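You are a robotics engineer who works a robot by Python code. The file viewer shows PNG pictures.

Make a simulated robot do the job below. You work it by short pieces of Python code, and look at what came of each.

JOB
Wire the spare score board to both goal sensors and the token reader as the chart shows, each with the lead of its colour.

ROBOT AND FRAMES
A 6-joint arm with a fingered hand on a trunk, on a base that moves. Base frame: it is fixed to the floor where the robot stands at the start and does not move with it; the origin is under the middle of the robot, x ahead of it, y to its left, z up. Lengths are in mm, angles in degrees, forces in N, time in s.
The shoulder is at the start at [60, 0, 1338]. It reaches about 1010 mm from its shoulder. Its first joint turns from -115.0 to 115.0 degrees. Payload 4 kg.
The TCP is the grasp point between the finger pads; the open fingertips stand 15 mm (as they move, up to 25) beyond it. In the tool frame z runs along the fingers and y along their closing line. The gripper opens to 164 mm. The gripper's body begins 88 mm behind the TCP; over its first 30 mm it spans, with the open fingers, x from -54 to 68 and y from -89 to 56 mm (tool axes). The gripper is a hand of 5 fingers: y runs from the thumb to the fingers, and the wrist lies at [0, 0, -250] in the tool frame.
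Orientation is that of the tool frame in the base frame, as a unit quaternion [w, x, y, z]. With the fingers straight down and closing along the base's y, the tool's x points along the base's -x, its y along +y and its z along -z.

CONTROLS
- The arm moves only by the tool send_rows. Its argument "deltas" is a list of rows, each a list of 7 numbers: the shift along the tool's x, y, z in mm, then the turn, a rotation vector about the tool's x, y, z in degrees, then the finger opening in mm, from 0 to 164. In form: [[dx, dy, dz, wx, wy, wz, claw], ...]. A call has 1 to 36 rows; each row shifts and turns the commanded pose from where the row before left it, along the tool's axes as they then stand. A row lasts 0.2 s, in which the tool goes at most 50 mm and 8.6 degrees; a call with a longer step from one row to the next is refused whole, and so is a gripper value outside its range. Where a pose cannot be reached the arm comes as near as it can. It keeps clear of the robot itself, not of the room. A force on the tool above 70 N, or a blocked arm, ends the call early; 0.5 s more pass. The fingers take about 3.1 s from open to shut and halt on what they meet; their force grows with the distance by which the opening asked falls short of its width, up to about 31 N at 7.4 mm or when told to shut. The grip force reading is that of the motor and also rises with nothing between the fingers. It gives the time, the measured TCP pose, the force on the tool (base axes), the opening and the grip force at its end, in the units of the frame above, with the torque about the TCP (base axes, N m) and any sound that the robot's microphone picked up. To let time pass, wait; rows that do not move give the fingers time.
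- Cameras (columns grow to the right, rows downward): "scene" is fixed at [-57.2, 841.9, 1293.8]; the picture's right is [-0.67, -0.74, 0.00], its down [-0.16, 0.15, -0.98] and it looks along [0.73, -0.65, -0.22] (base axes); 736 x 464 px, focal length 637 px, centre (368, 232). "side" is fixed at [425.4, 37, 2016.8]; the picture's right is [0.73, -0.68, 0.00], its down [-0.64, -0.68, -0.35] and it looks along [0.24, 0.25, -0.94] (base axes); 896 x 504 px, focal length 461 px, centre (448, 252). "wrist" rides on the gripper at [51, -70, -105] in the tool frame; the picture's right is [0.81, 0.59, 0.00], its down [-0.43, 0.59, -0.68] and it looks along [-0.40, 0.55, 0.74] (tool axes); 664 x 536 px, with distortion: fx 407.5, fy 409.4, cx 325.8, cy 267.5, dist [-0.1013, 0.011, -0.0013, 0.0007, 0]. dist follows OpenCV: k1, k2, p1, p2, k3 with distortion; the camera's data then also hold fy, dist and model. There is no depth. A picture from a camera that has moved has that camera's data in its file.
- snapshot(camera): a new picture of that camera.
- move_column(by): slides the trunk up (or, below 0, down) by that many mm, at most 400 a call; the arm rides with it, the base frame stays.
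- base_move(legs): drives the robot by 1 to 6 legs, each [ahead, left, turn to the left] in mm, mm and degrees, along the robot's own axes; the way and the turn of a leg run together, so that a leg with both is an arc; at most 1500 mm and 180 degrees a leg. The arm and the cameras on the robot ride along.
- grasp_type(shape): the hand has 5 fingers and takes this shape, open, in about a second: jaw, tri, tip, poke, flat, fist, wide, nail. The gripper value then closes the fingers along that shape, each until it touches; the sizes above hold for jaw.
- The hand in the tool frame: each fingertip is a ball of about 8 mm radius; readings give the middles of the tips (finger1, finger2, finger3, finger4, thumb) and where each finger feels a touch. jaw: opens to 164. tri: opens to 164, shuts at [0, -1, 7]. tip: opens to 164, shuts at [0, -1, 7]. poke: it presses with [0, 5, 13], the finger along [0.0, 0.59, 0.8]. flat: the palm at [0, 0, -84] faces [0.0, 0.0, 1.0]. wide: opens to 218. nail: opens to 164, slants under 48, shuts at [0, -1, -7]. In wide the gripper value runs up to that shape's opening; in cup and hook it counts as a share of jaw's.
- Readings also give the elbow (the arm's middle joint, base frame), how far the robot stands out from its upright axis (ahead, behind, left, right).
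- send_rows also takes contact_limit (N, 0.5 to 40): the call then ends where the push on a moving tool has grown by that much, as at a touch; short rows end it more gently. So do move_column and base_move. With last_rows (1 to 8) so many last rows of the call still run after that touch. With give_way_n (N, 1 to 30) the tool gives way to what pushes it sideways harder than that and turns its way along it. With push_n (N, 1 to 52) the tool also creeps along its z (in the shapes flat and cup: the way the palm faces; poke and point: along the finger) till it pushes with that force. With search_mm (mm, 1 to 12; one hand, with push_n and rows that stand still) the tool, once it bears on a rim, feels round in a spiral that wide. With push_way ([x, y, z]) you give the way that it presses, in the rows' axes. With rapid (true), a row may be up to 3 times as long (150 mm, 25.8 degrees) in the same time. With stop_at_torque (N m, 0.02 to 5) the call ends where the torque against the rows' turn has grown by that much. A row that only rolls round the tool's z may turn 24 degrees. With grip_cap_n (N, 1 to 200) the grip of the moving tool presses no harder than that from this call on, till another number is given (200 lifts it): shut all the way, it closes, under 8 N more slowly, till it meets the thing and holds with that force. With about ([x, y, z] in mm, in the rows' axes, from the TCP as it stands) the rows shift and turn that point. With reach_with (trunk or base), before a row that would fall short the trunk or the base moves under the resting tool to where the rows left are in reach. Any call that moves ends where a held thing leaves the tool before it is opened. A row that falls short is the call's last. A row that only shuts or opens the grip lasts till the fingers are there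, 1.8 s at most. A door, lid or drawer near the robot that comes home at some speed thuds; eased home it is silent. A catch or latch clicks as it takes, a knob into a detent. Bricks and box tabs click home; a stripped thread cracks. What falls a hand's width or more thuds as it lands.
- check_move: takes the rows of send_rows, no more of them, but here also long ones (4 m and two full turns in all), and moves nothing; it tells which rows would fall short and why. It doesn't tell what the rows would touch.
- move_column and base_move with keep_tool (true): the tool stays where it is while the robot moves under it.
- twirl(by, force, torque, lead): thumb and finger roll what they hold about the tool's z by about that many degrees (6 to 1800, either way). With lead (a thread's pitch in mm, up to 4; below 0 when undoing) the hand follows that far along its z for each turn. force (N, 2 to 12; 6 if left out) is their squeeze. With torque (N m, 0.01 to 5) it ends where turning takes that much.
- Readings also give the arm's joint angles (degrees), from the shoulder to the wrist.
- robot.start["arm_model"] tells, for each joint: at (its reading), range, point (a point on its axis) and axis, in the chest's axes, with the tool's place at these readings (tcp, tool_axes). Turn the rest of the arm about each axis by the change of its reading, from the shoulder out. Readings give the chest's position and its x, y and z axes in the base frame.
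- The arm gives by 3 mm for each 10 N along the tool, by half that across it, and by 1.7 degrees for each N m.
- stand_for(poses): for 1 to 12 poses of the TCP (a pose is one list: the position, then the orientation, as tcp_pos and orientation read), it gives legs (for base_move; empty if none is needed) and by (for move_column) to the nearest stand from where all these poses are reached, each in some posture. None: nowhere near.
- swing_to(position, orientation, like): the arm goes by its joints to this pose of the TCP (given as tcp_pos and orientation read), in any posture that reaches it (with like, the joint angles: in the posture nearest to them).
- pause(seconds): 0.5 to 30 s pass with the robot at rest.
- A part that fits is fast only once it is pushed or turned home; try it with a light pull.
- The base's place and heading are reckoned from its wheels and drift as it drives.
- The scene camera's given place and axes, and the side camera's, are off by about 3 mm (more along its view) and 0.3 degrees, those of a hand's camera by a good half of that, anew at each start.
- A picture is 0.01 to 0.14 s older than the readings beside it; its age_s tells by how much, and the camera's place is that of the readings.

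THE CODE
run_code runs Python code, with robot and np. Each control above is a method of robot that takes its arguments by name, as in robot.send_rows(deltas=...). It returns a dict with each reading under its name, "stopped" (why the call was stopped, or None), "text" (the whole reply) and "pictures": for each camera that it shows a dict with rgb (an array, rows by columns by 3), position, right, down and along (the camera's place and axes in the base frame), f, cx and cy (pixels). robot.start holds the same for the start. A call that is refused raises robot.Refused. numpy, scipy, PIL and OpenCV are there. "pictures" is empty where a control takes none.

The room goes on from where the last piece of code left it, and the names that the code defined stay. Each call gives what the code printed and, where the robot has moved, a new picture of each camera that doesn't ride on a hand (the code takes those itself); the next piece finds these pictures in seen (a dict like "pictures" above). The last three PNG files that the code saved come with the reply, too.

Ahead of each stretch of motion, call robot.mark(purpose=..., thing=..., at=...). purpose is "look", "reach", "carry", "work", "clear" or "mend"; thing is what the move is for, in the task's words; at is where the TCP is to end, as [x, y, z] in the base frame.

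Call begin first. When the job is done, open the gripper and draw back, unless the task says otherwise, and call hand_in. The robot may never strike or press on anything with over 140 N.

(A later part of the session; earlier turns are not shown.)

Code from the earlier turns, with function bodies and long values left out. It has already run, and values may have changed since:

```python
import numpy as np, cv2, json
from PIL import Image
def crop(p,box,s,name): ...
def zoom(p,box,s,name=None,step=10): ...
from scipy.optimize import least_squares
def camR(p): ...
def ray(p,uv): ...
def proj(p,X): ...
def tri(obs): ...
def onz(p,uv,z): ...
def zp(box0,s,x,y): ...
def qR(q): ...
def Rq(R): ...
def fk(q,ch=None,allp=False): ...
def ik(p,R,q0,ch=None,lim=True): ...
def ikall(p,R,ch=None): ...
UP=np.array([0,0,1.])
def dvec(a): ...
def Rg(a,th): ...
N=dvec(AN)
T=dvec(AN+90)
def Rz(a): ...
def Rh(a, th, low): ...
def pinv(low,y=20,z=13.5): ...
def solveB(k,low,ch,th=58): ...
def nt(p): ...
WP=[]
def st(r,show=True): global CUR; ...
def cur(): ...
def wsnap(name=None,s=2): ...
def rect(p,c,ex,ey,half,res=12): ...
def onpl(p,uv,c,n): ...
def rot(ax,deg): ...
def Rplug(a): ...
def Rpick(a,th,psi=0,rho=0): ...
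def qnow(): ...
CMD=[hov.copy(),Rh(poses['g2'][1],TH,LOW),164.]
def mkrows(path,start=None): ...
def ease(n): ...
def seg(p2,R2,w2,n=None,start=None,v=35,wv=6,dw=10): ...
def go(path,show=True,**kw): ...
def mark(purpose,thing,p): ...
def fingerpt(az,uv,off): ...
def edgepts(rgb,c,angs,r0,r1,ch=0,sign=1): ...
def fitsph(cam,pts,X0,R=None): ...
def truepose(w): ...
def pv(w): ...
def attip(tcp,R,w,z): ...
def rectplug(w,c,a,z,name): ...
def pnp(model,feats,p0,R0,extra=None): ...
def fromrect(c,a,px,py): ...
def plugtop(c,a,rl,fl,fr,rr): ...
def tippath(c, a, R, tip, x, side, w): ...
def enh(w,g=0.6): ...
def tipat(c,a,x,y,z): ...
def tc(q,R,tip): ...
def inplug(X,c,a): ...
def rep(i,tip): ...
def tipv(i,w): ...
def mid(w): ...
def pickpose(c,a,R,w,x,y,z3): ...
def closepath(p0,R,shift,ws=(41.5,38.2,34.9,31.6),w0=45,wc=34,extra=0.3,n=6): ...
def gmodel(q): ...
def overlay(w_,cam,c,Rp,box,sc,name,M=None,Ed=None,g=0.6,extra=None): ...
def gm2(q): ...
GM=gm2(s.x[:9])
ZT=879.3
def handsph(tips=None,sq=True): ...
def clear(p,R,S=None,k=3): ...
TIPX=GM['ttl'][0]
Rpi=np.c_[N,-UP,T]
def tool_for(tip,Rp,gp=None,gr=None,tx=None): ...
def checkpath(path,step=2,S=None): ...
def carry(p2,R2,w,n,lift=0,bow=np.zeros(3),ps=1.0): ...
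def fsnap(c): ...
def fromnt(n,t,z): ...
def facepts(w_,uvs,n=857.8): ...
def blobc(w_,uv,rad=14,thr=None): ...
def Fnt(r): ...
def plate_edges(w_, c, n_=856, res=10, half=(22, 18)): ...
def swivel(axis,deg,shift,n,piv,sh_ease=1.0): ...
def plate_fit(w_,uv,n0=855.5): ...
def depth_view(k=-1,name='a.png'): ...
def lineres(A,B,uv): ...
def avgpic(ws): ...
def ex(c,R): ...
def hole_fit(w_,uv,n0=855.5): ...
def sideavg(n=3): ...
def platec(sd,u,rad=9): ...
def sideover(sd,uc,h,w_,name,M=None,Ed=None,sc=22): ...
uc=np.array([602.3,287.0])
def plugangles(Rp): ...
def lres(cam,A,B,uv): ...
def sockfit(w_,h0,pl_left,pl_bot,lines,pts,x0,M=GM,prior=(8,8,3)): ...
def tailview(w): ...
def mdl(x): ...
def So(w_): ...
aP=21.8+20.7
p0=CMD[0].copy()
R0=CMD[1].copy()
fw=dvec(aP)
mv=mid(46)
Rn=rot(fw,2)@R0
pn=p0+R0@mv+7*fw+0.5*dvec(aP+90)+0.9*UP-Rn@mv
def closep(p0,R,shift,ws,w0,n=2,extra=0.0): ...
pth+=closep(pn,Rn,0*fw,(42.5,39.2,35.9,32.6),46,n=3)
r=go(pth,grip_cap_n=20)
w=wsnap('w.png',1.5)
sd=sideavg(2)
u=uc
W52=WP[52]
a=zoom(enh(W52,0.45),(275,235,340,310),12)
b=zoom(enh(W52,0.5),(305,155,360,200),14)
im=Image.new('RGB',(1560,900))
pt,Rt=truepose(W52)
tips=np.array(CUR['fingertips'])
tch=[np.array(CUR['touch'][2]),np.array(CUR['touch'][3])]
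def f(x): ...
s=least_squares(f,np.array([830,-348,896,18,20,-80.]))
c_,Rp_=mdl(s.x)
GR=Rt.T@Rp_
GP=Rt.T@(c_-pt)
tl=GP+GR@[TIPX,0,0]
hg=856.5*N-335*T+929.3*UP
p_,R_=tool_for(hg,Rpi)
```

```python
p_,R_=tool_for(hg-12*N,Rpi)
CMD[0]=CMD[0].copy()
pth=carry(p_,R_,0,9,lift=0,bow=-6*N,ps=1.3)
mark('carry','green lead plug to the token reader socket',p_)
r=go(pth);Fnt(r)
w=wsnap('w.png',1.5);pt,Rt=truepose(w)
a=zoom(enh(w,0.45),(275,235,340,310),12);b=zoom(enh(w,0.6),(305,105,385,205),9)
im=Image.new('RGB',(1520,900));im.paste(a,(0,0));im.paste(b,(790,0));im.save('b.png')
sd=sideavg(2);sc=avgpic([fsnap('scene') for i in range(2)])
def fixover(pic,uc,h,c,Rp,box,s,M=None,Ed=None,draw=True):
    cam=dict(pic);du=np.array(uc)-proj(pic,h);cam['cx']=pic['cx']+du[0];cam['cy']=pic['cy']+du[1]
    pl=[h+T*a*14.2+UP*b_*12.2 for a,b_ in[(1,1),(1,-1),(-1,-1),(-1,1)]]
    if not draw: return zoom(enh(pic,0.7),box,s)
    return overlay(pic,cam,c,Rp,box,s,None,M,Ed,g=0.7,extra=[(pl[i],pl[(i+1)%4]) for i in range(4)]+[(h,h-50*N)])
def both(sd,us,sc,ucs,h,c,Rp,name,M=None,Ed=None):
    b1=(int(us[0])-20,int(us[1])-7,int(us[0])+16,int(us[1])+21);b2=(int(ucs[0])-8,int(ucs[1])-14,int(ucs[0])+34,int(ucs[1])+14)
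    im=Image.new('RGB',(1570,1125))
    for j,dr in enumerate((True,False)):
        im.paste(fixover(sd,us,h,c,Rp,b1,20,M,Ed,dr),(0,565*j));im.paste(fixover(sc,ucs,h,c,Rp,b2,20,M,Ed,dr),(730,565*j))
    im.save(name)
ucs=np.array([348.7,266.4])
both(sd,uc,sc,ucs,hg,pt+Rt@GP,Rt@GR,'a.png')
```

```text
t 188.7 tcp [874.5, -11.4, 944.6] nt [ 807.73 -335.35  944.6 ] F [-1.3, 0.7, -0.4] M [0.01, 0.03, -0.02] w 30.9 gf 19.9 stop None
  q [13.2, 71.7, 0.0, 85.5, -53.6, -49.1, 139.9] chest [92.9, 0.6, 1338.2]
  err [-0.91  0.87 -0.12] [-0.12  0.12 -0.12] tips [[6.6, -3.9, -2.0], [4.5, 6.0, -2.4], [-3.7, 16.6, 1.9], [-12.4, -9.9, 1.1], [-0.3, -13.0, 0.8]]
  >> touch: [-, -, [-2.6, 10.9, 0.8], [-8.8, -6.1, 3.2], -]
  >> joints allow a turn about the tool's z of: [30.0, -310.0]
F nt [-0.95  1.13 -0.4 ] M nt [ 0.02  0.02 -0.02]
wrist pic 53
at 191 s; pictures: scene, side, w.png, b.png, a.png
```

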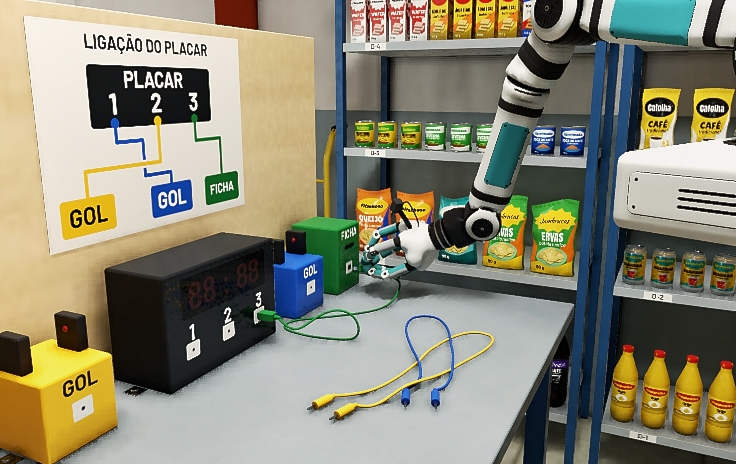

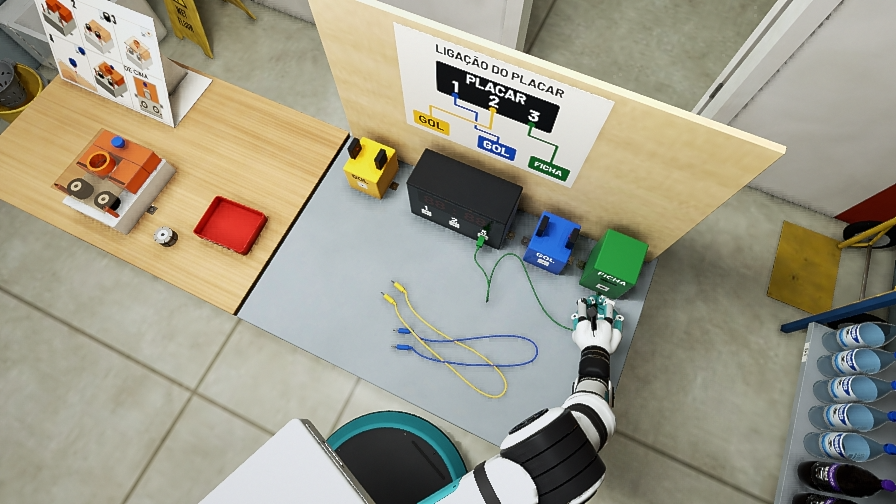

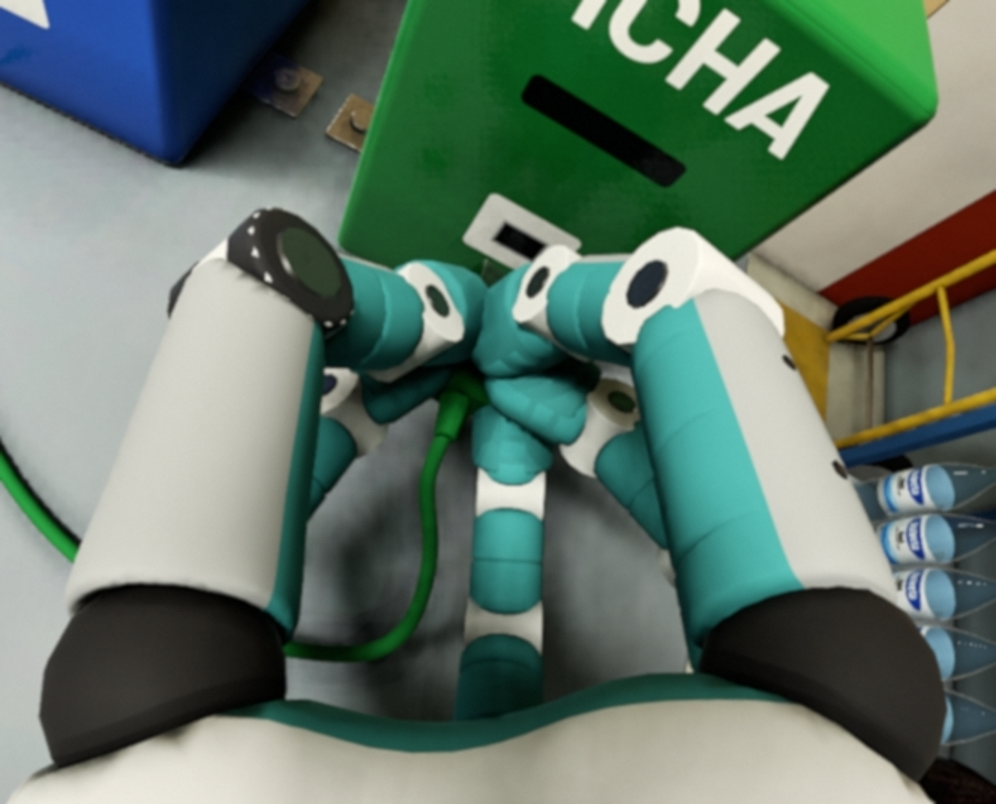

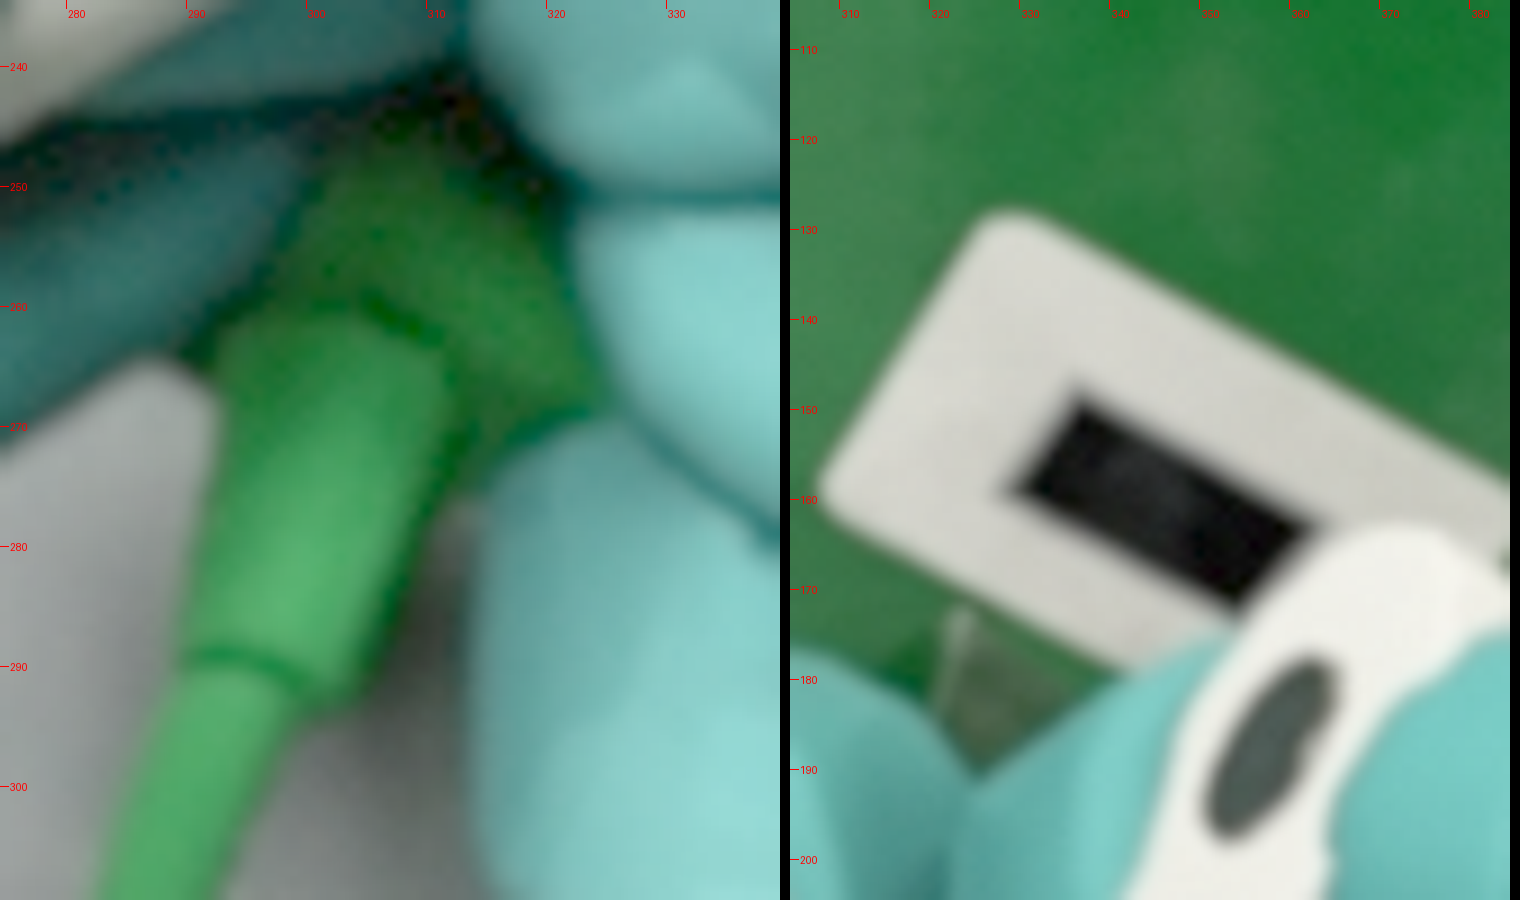

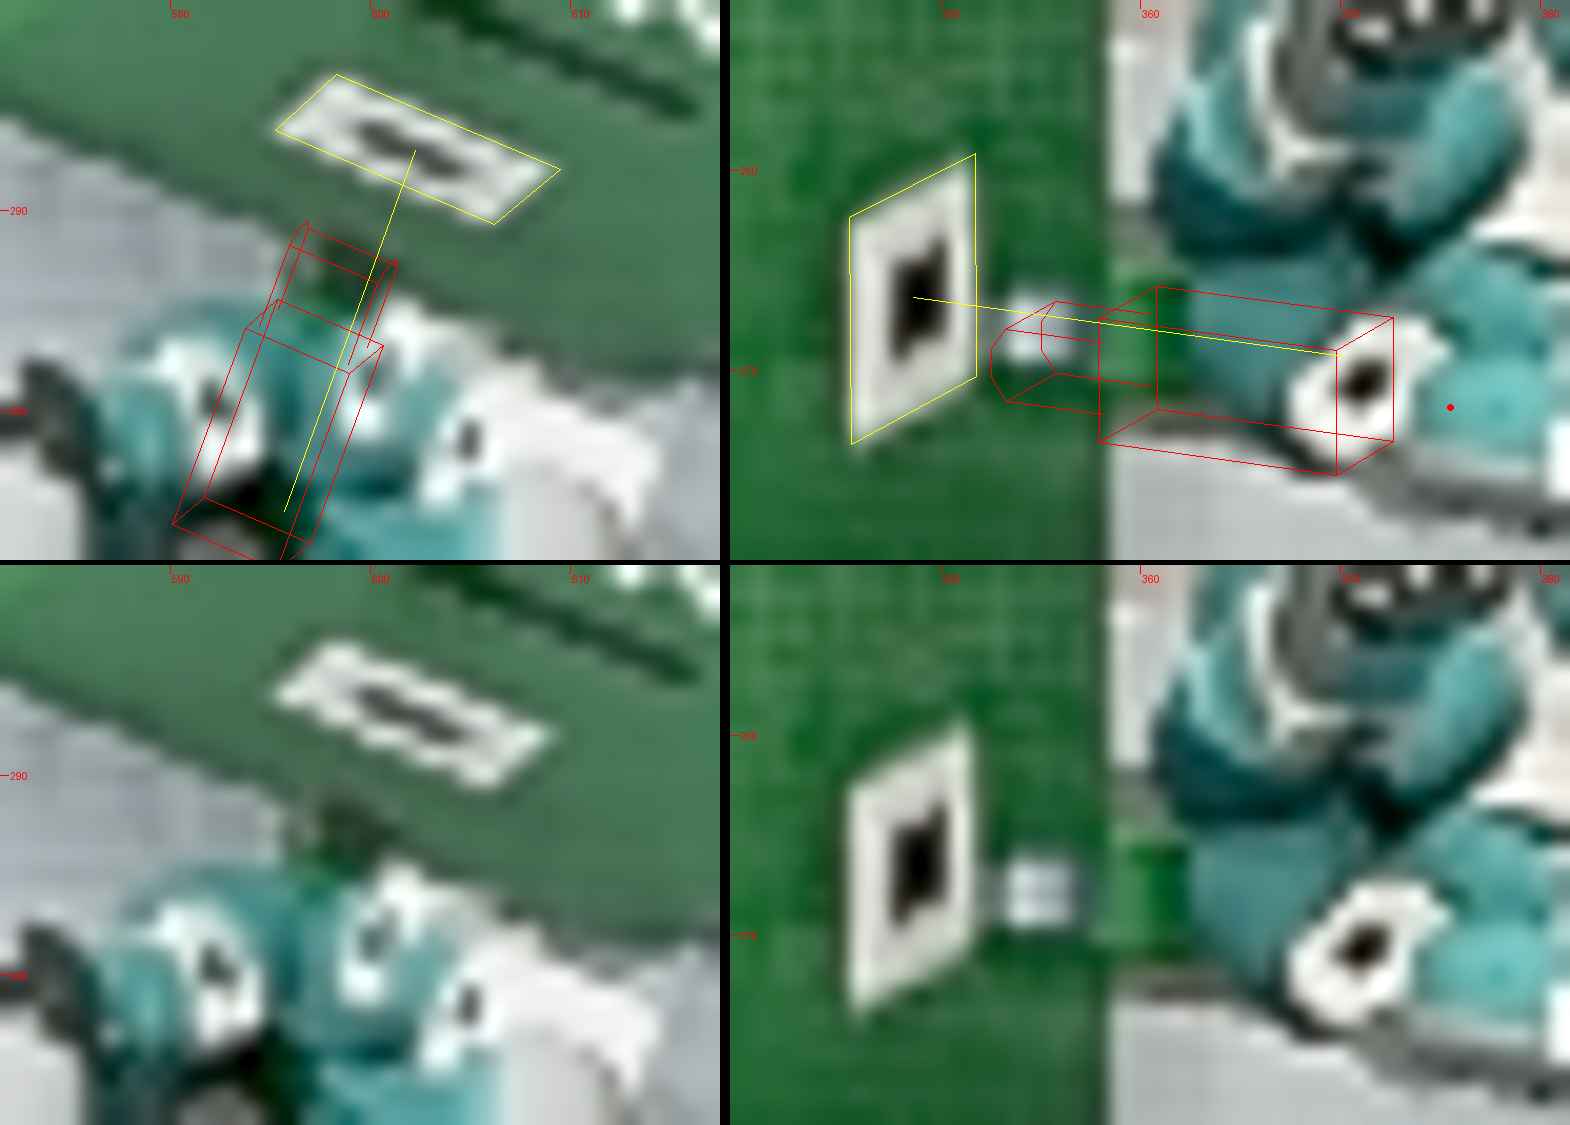

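```python
W53=WP[53]
def shifted(pic,uc,h):
    cam=dict(pic);du=np.array(uc)-proj(pic,h);cam['cx']=pic['cx']+du[0];cam['cy']=pic['cy']+du[1];return cam
ucs=np.array([348.7,266.6])
def fpl(x):
    h=hg+x[0]*N+x[1]*T+x[2]*UP;r_=[]
    for uv in [(310.3,153.5),(323,132.3)]: r_.append(lres(W53,h+14.2*T,h+14.2*T+10*UP,uv))
    for uv in [(335,130),(380,155.5)]: r_.append(lres(W53,h+12.2*UP,h+12.2*UP+10*T,uv))
    for uv in [(312,163),(340,178.7)]: r_.append(lres(W53,h-12.2*UP,h-12.2*UP+10*T,uv))
    r_+=list(proj(W53,h)-(346,161))+list(0.3*(x-[-0.3,0.7,-1]))
    return np.array(r_)
s=least_squares(fpl,np.zeros(3));print(s.x,s.fun.round(1));h_=hg+s.x[0]*N+s.x[1]*T+s.x[2]*UP;print('hole',nt(h_))
CS,CC=shifted(sd,uc,h_),shifted(sc,ucs,h_)
def f(x):
    c,Rp=mdl(x);k_=x[6];X=lambda k:c+k_*Rp@GM[k];r_=[]
    for k,uv in {'ntr':(325,173),'rel':(295,291.5)}.items(): r_+=list(proj(W53,X(k))-uv)
    r_+=list(0.5*(proj(W53,X('rc'))-(301.3,267)))
    r_+=[0.7*lres(W53,X('ntr'),X('nbr'),(335,179.7)),lres(W53,X('ntr'),X('0tr'),(321.5,185)),lres(W53,X('ntl'),X('0tl'),(319.3,183.5)),
         0.8*lres(W53,X('rtl'),X('rbl'),(288,264.7)),0.8*lres(W53,X('rtl'),X('rbl'),(312.5,276.7))]
    r_+=[3*lres(CC,X('ntr'),X('0tr'),(355,266.2)),3*lres(CC,X('ntl'),X('0tl'),(355,269.8)),2*lres(CC,X('ftl'),X('rtl'),(360,271.3)),1.5*lres(CC,X('ftl'),X('ftr'),(358,268))]
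    r_+=list(1.5*(proj(CS,(X('ntr')+X('nbr'))/2)-(599.2,292.2)))
    r_+=[0.7*(k_-1)/0.015]
    return np.array(r_)
s=least_squares(f,np.array([818,-335,932,0,3,-90.,1]));print(s.x.round(2),s.fun.round(1),(0.7*np.sqrt(np.diag(np.linalg.inv(s.jac.T@s.jac)))).round(1))
c_,Rp_=mdl(s.x);pt,Rt=truepose(W53)
tips=np.array(CUR['fingertips']);tch=[np.array(CUR['touch'][2]),np.array(CUR['touch'][3])]
for nm,x in [('t3',tips[2]),('t4',tips[3]),('c3',tch[0]),('c4',tch[1])]: print(nm,Rp_.T@(pt+Rt@x-c_))
print('tip-hole',nt(c_+Rp_@[TIPX*s.x[6],0,0]-h_))
both(sd,uc,sc,ucs,h_,c_,Rp_,'a.png')
overlay(W53,W53,c_,Rp_,(270,125,385,310),5,'b.png')
```

```text
[-1.98  2.51 -1.23] [ 0.1 -0.2  0.5  0.   0.3 -0.5  0.2 -0.4 -0.5  0.5 -0.1]
hole [ 854.52 -332.49  928.07]
[ 815.74 -331.35  928.37    0.57   -3.4   -92.03    0.97] [ 0.3  0.4 -0.  -1.   1.2  0.   0.9 -0.6 -0.3 -1.6 -0.7  0.2  0.6 -1.4 -0.1  1.9 -1.1 -1.6] [0.4 0.2 0.8 0.6 2.2 2.4 0. ]
t3 [-10.69  -2.45 -14.68]
t4 [-11.95  -8.9   12.43]
c3 [-10.34  -6.48 -10.38]
c4 [-8.92 -8.75  7.68]
tip-hole [-13.13   1.4    1.83]
at 191 s; pictures: a.png, b.png
```

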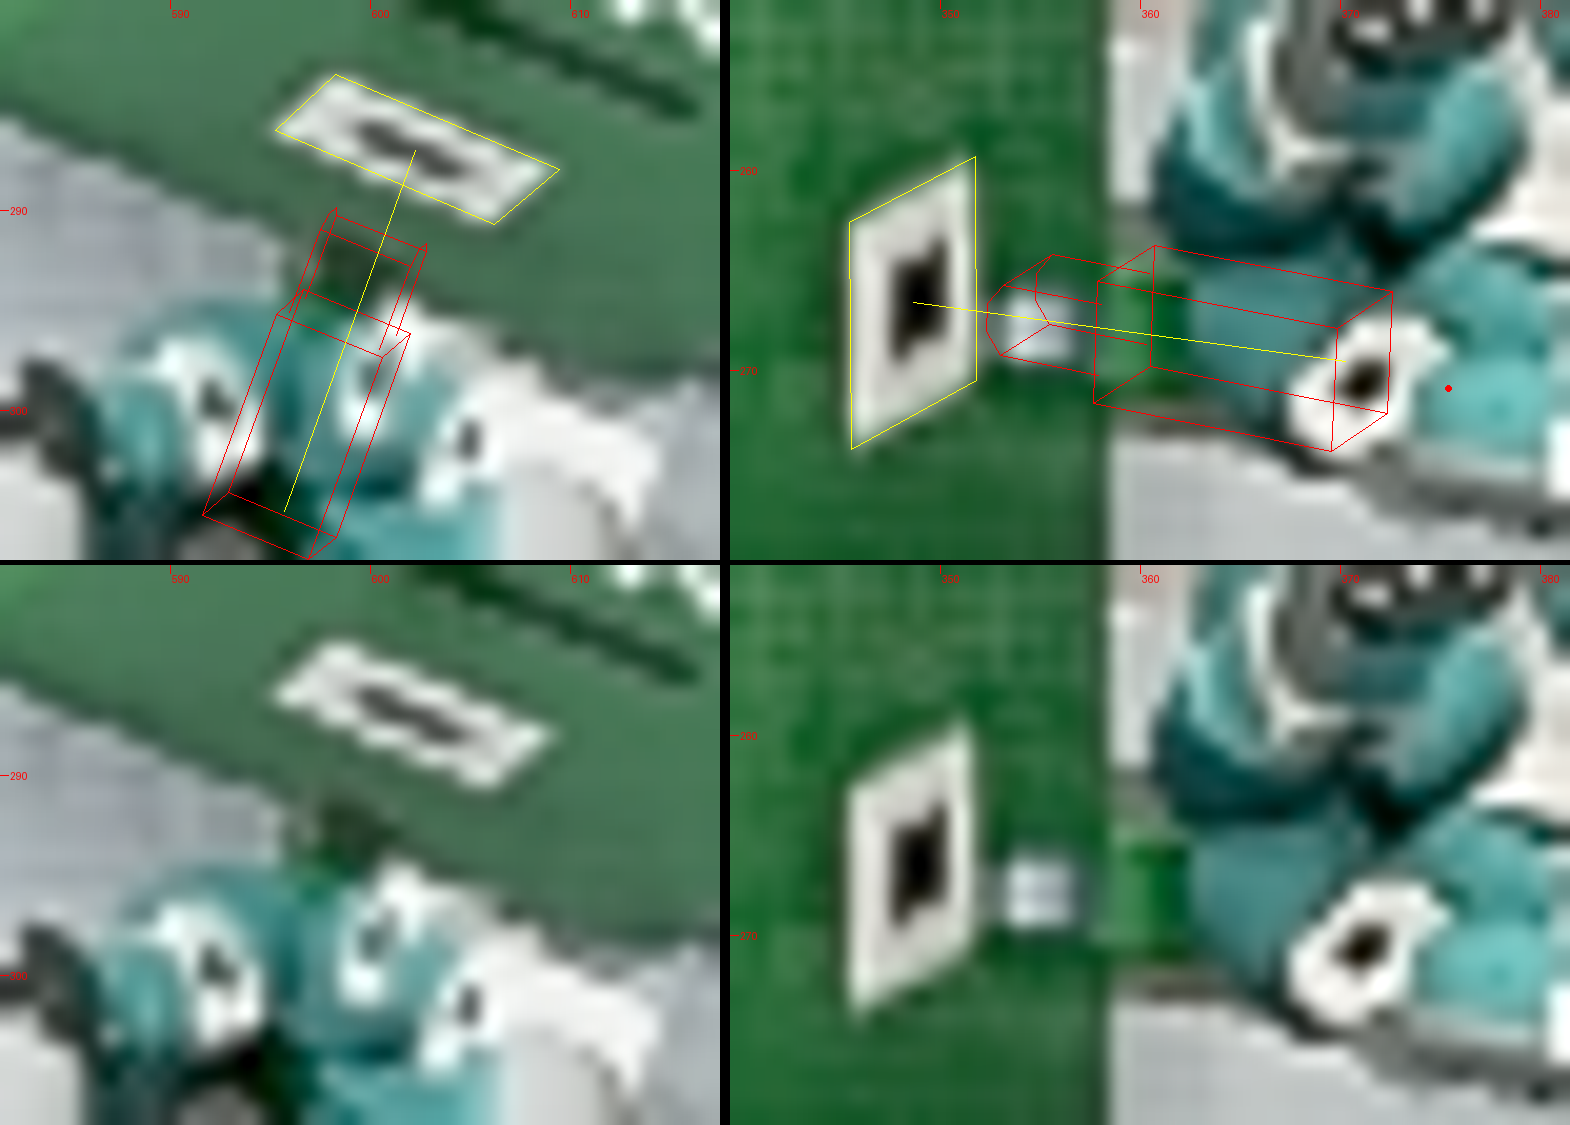

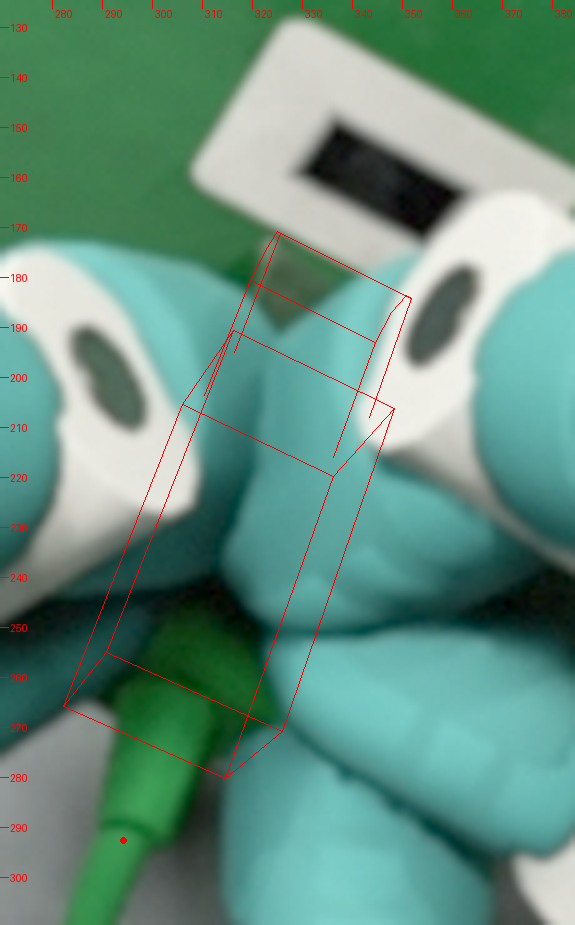

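```python
GR=Rt.T@Rp_;GP=Rt.T@(c_-pt);KS=s.x[6];tl=GP+GR@[TIPX*KS,0,0]
p0,R0=CMD[0].copy(),CMD[1].copy()
pe=p0+11*N-1.6*T-1.6*UP
mark('carry','green lead plug to the token reader socket',pe)
r=go(seg(pe,R0,0,n=4));Fnt(r)
w=wsnap();pt2,Rt2=truepose(w)
zoom(enh(w,0.6),(295,140,375,210),13,'b.png')
sd=sideavg(2);sc=avgpic([fsnap('scene') for i in range(2)])
both(sd,uc,sc,ucs,h_,c_+pe-p0,Rp_,'a.png')
```

```text
t 192.0 tcp [888.1, -7.6, 943.8] nt [ 821.77 -336.87  943.8 ] F [1.1, 0.6, -1.5] M [-0.02, -0.07, -0.03] w 30.9 gf 20.2 stop None
  q [12.6, 72.8, 0.0, 82.9, -54.1, -48.0, 141.3] chest [93.8, 0.4, 1338.5]
  err [1.88 2.07 0.68] [-0.12  0.12 -0.12] tips [[6.6, -3.9, -2.0], [4.5, 6.0, -2.4], [-3.7, 16.6, 1.9], [-12.4, -9.9, 1.1], [-0.3, -13.0, 0.8]]
  >> touch: [-, -, [-3.3, 10.8, 1.6], [-8.5, -6.1, 3.5], -]
  >> joints allow a turn about the tool's z of: [30.0, -310.0]
F nt [ 1.24  0.15 -1.5 ] M nt [-0.04 -0.06 -0.03]
wrist pic 54
at 193 s; pictures: scene, side, b.png, a.png
```

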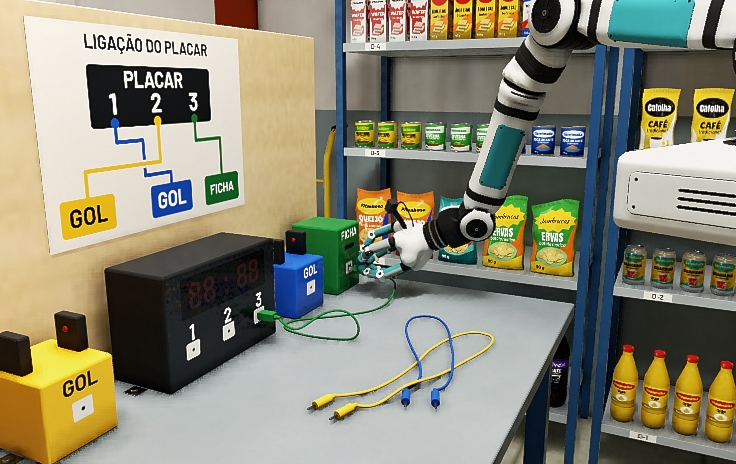

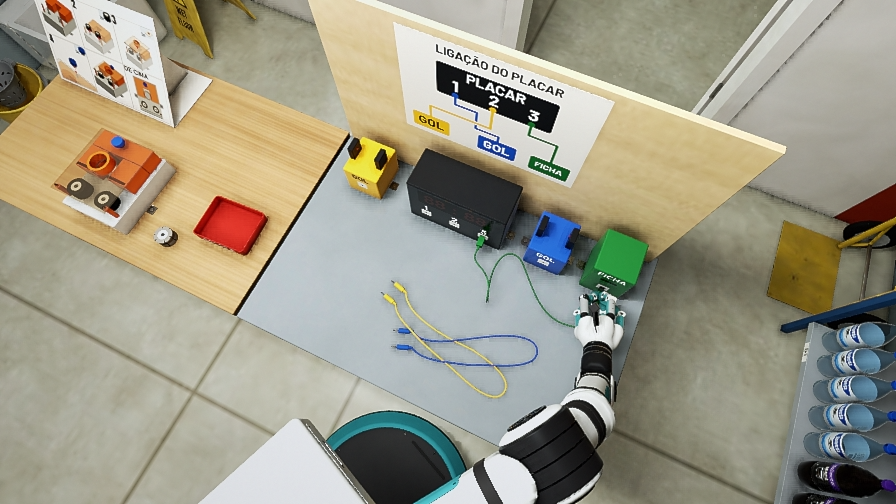

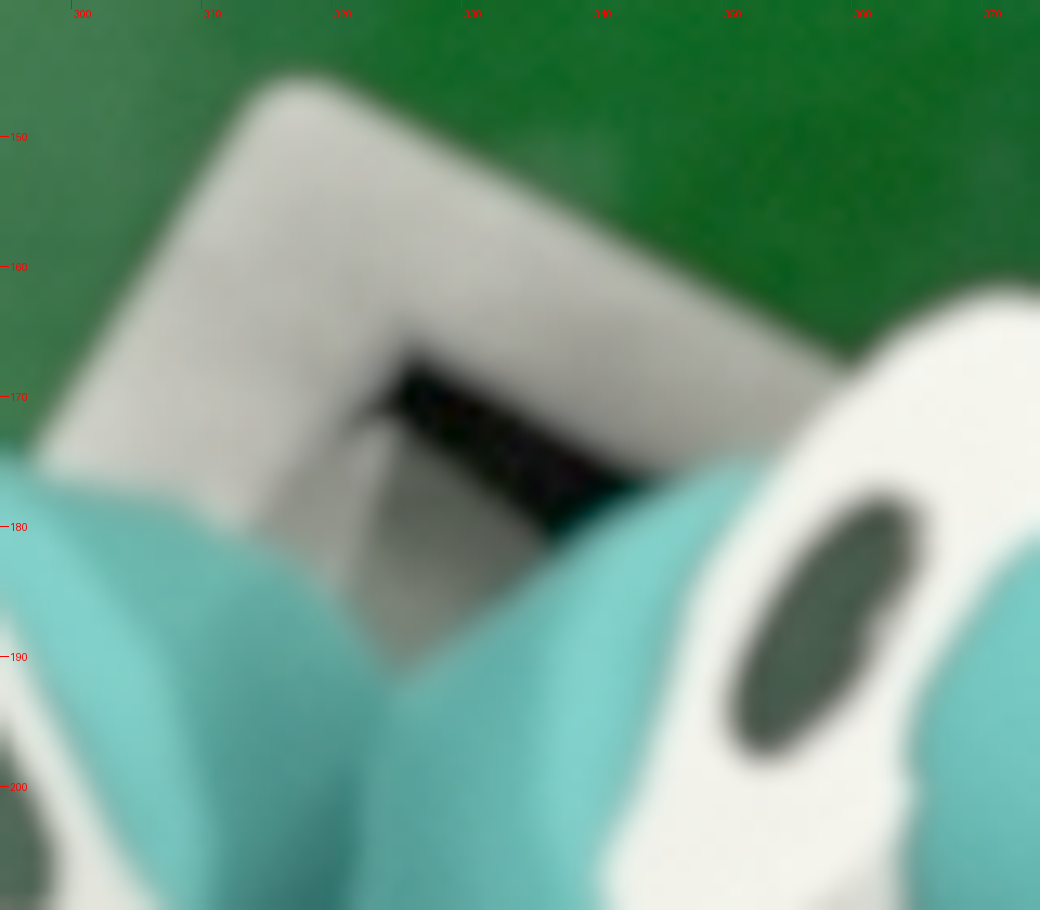

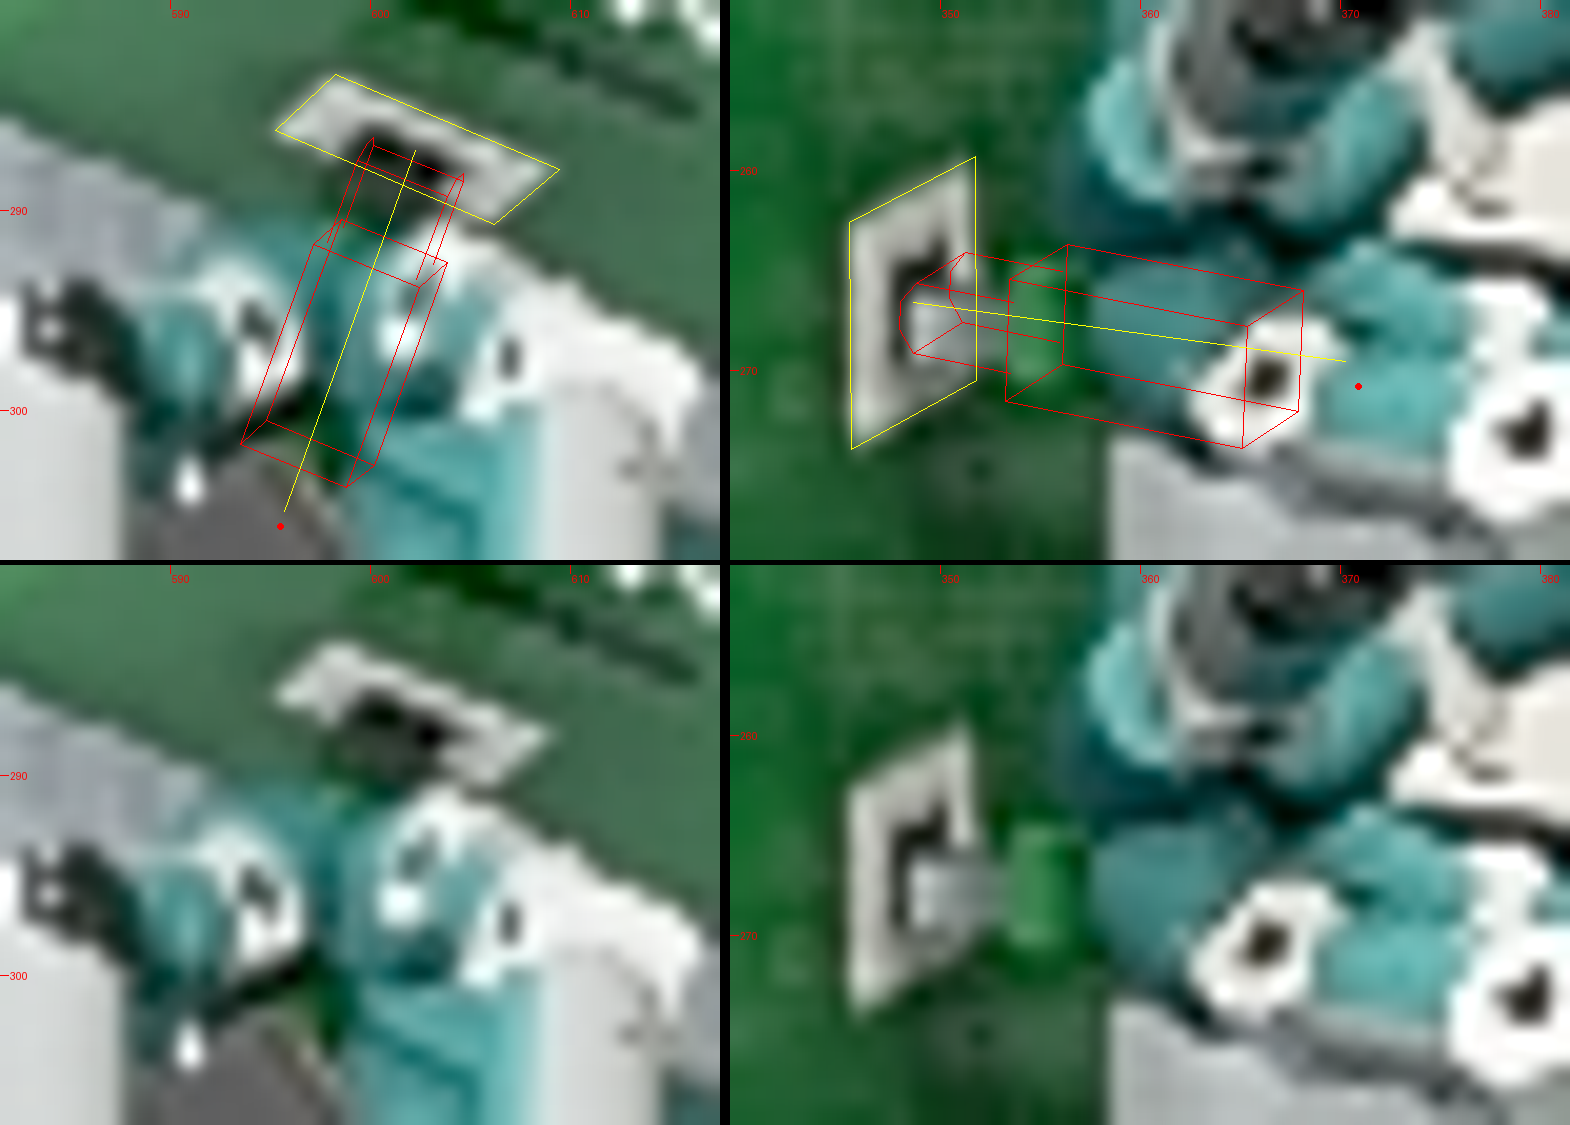

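```python
p0,R0=CMD[0].copy(),CMD[1].copy()
pth=swivel(T,-6.5,lambda s:(-0.9*T+0.4*UP-0.8*N)*s,3,tl)
p1_,R1_=pth[-1][:2]
pth+=[(p1_+N*d,R1_,0) for d in (1.2,2.4,3.6,5,6.5,8,9.5,11)]
mark('work','green lead plug into the token reader socket',pth[-1][0])
r=go(pth,contact_limit=4.5);Fnt(r)
w=wsnap();pt2,Rt2=truepose(w);print('tip-hole',nt(pt2+Rt2@tl-h_))
zoom(enh(w,0.6),(275,140,375,310),6,'b.png')
sd=sideavg(2);sc=avgpic([fsnap('scene') for i in range(2)])
both(sd,uc,sc,ucs,h_,pt2+Rt2@GP,Rt2@GR,'a.png')
```

```text
t 195.5 tcp [886.9, -9.1, 938.9] nt [ 820.09 -337.82  938.9 ] F [-0.7, -0.7, -0.4] M [0.02, 0.0, -0.04] w 30.9 gf 20.0 stop stopped in row 9: the force on the tool changed by as much as was asked; the commanded pose now lies on the row's line, as far along as the tool got
  q [13.2, 76.6, 0.0, 80.9, -50.4, -55.3, 136.8] chest [93.5, 0.3, 1338.5]
  err [-8.09 -1.97 -0.6 ] [-0.22 -0.   -0.12] tips [[6.6, -3.9, -2.0], [4.4, 5.5, -2.7], [-4.0, 16.0, 0.6], [-10.9, -10.0, 0.8], [-0.3, -13.0, 0.8]]
  >> touch: [-, -, [-2.7, 10.7, 1.8], [-8.6, -5.9, 1.7], -]
  >> joints allow a turn about the tool's z of: [30.0, -310.0]
  >> stopped in row 9: the force on the tool changed by as much as was asked; the commanded pose now lies on the row's line, as far along as the tool got
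F nt [-0.91 -0.39 -0.4 ] M nt [ 0.02 -0.01 -0.04]
wrist pic 55
tip-hole [ 0.81 -3.57  2.93]
at 197 s; pictures: scene, side, b.png, a.png
```

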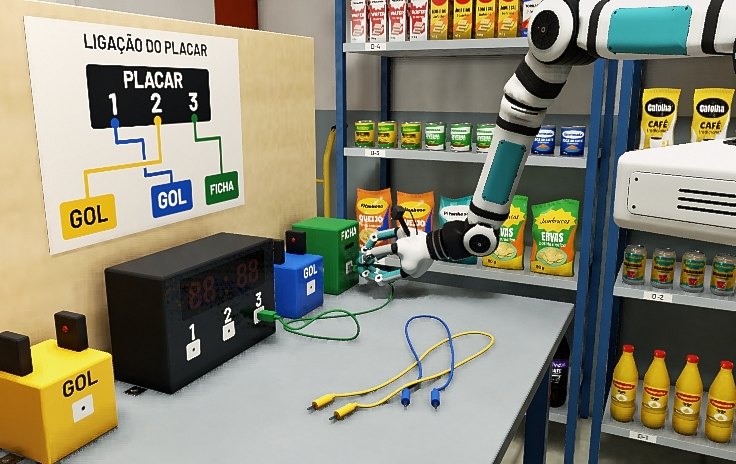

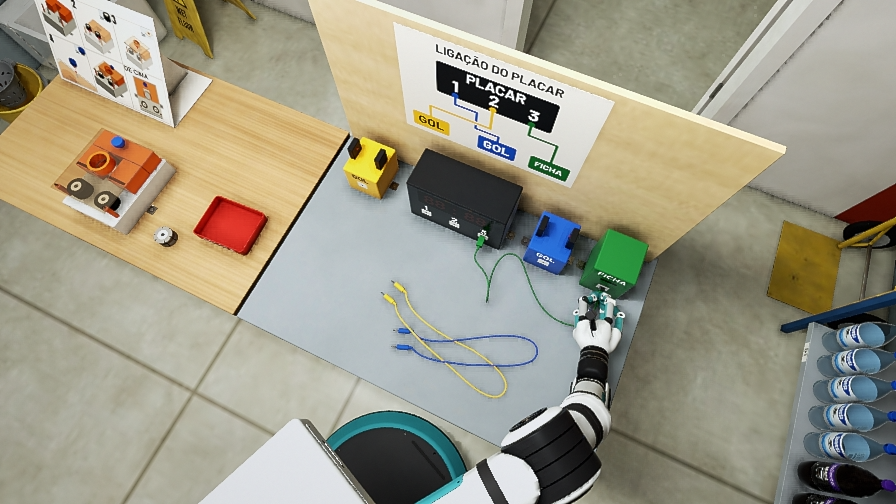

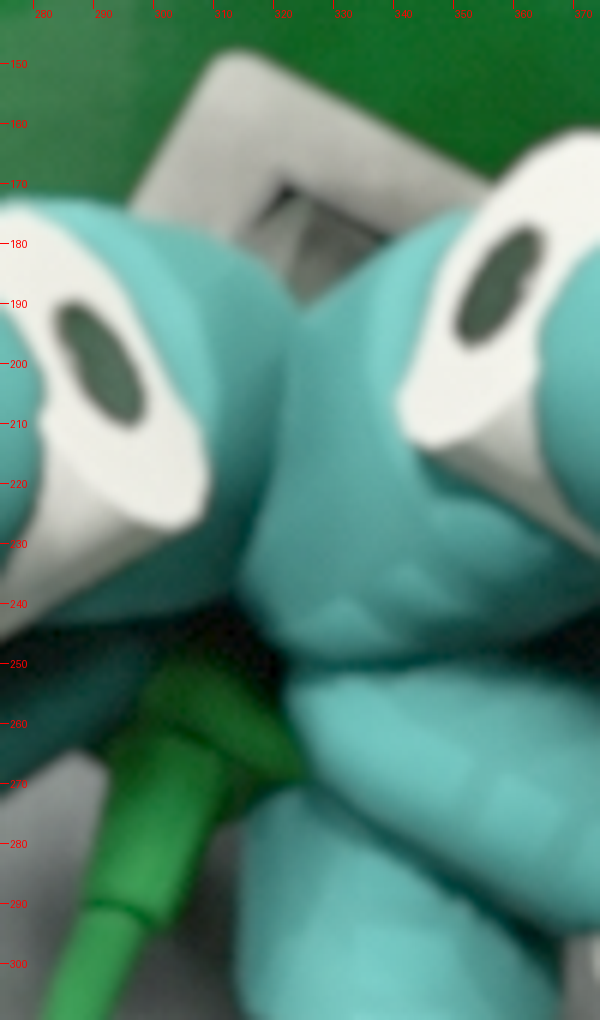

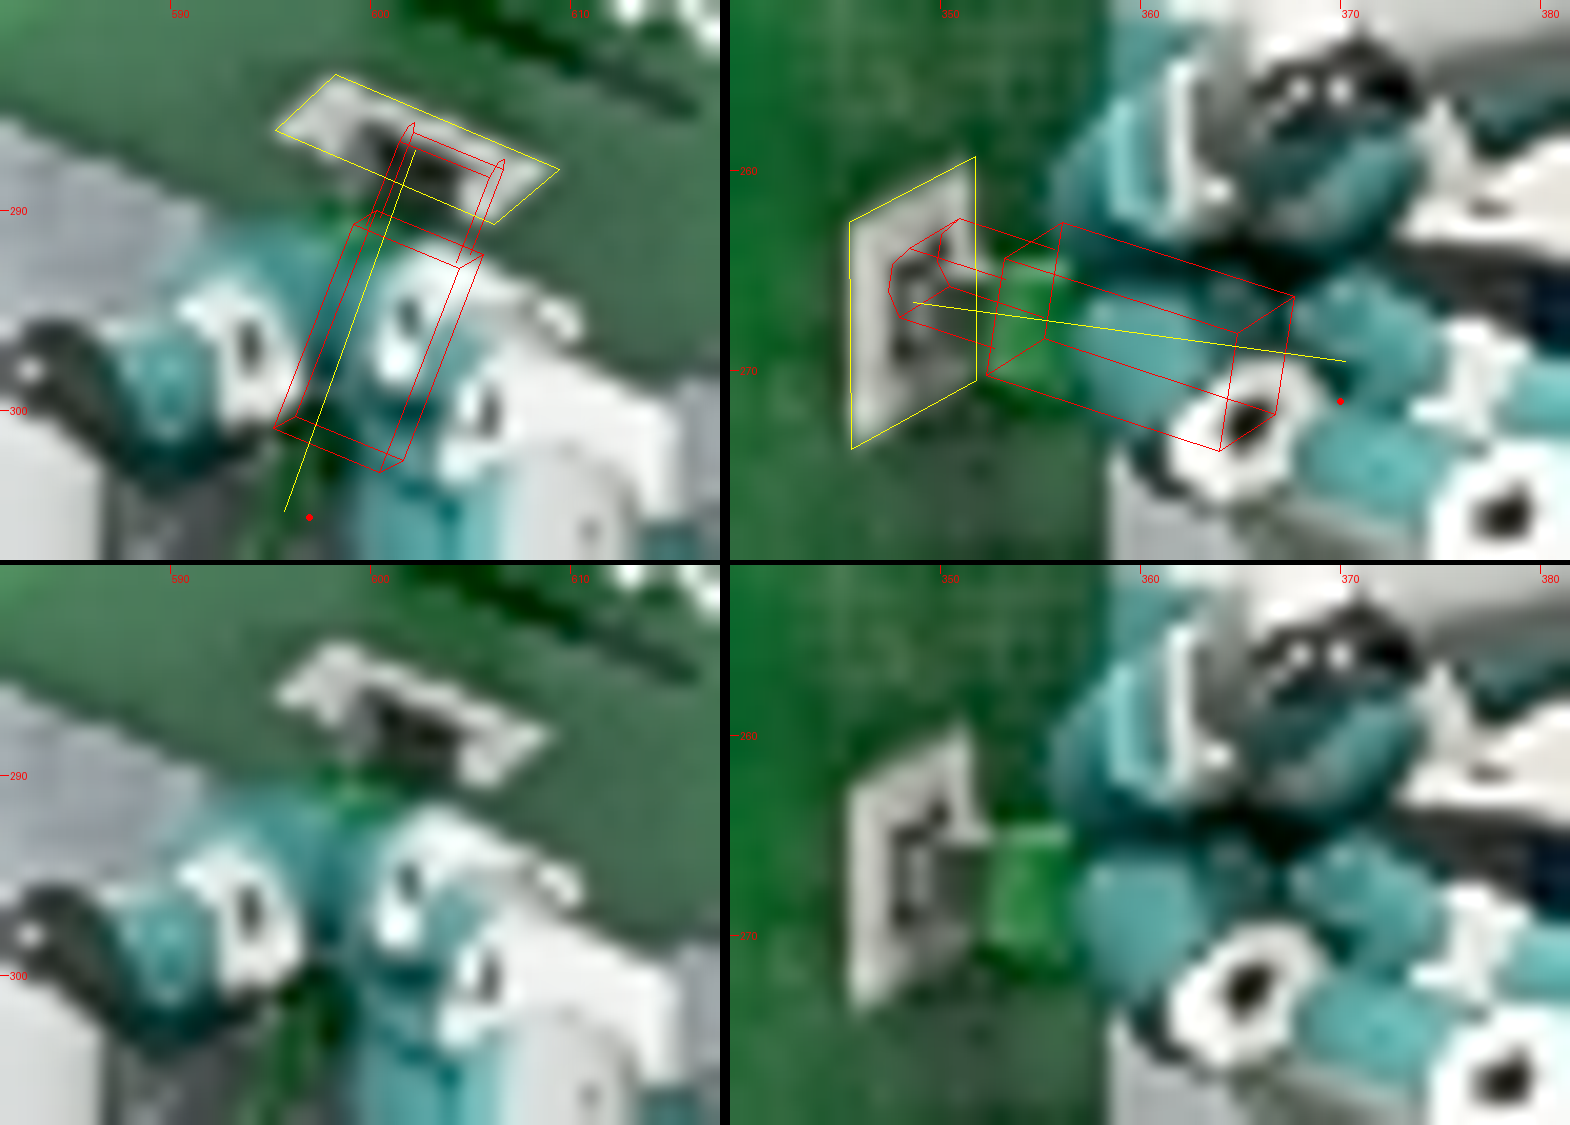

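```python
W55=WP[55]
def stretch(w_,box,s,lo=None,hi=None):
    g=w_['rgb'].astype(float);sub=g[box[1]:box[3],box[0]:box[2]];lo=np.percentile(sub,1) if lo is None else lo;hi=np.percentile(sub,97) if hi is None else hi
    return zoom(np.clip((g-lo)/(hi-lo)*255,0,255).astype(np.uint8),box,s,step=5)
im=Image.new('RGB',(1700,1400))
for i,k in enumerate((52,53,54,55)): im.paste(stretch(WP[k],(305,160,347,195),20),(850*(i%2),700*(i//2)))
im.save('a.png')
```

```text
at 197 s; pictures: a.png
```

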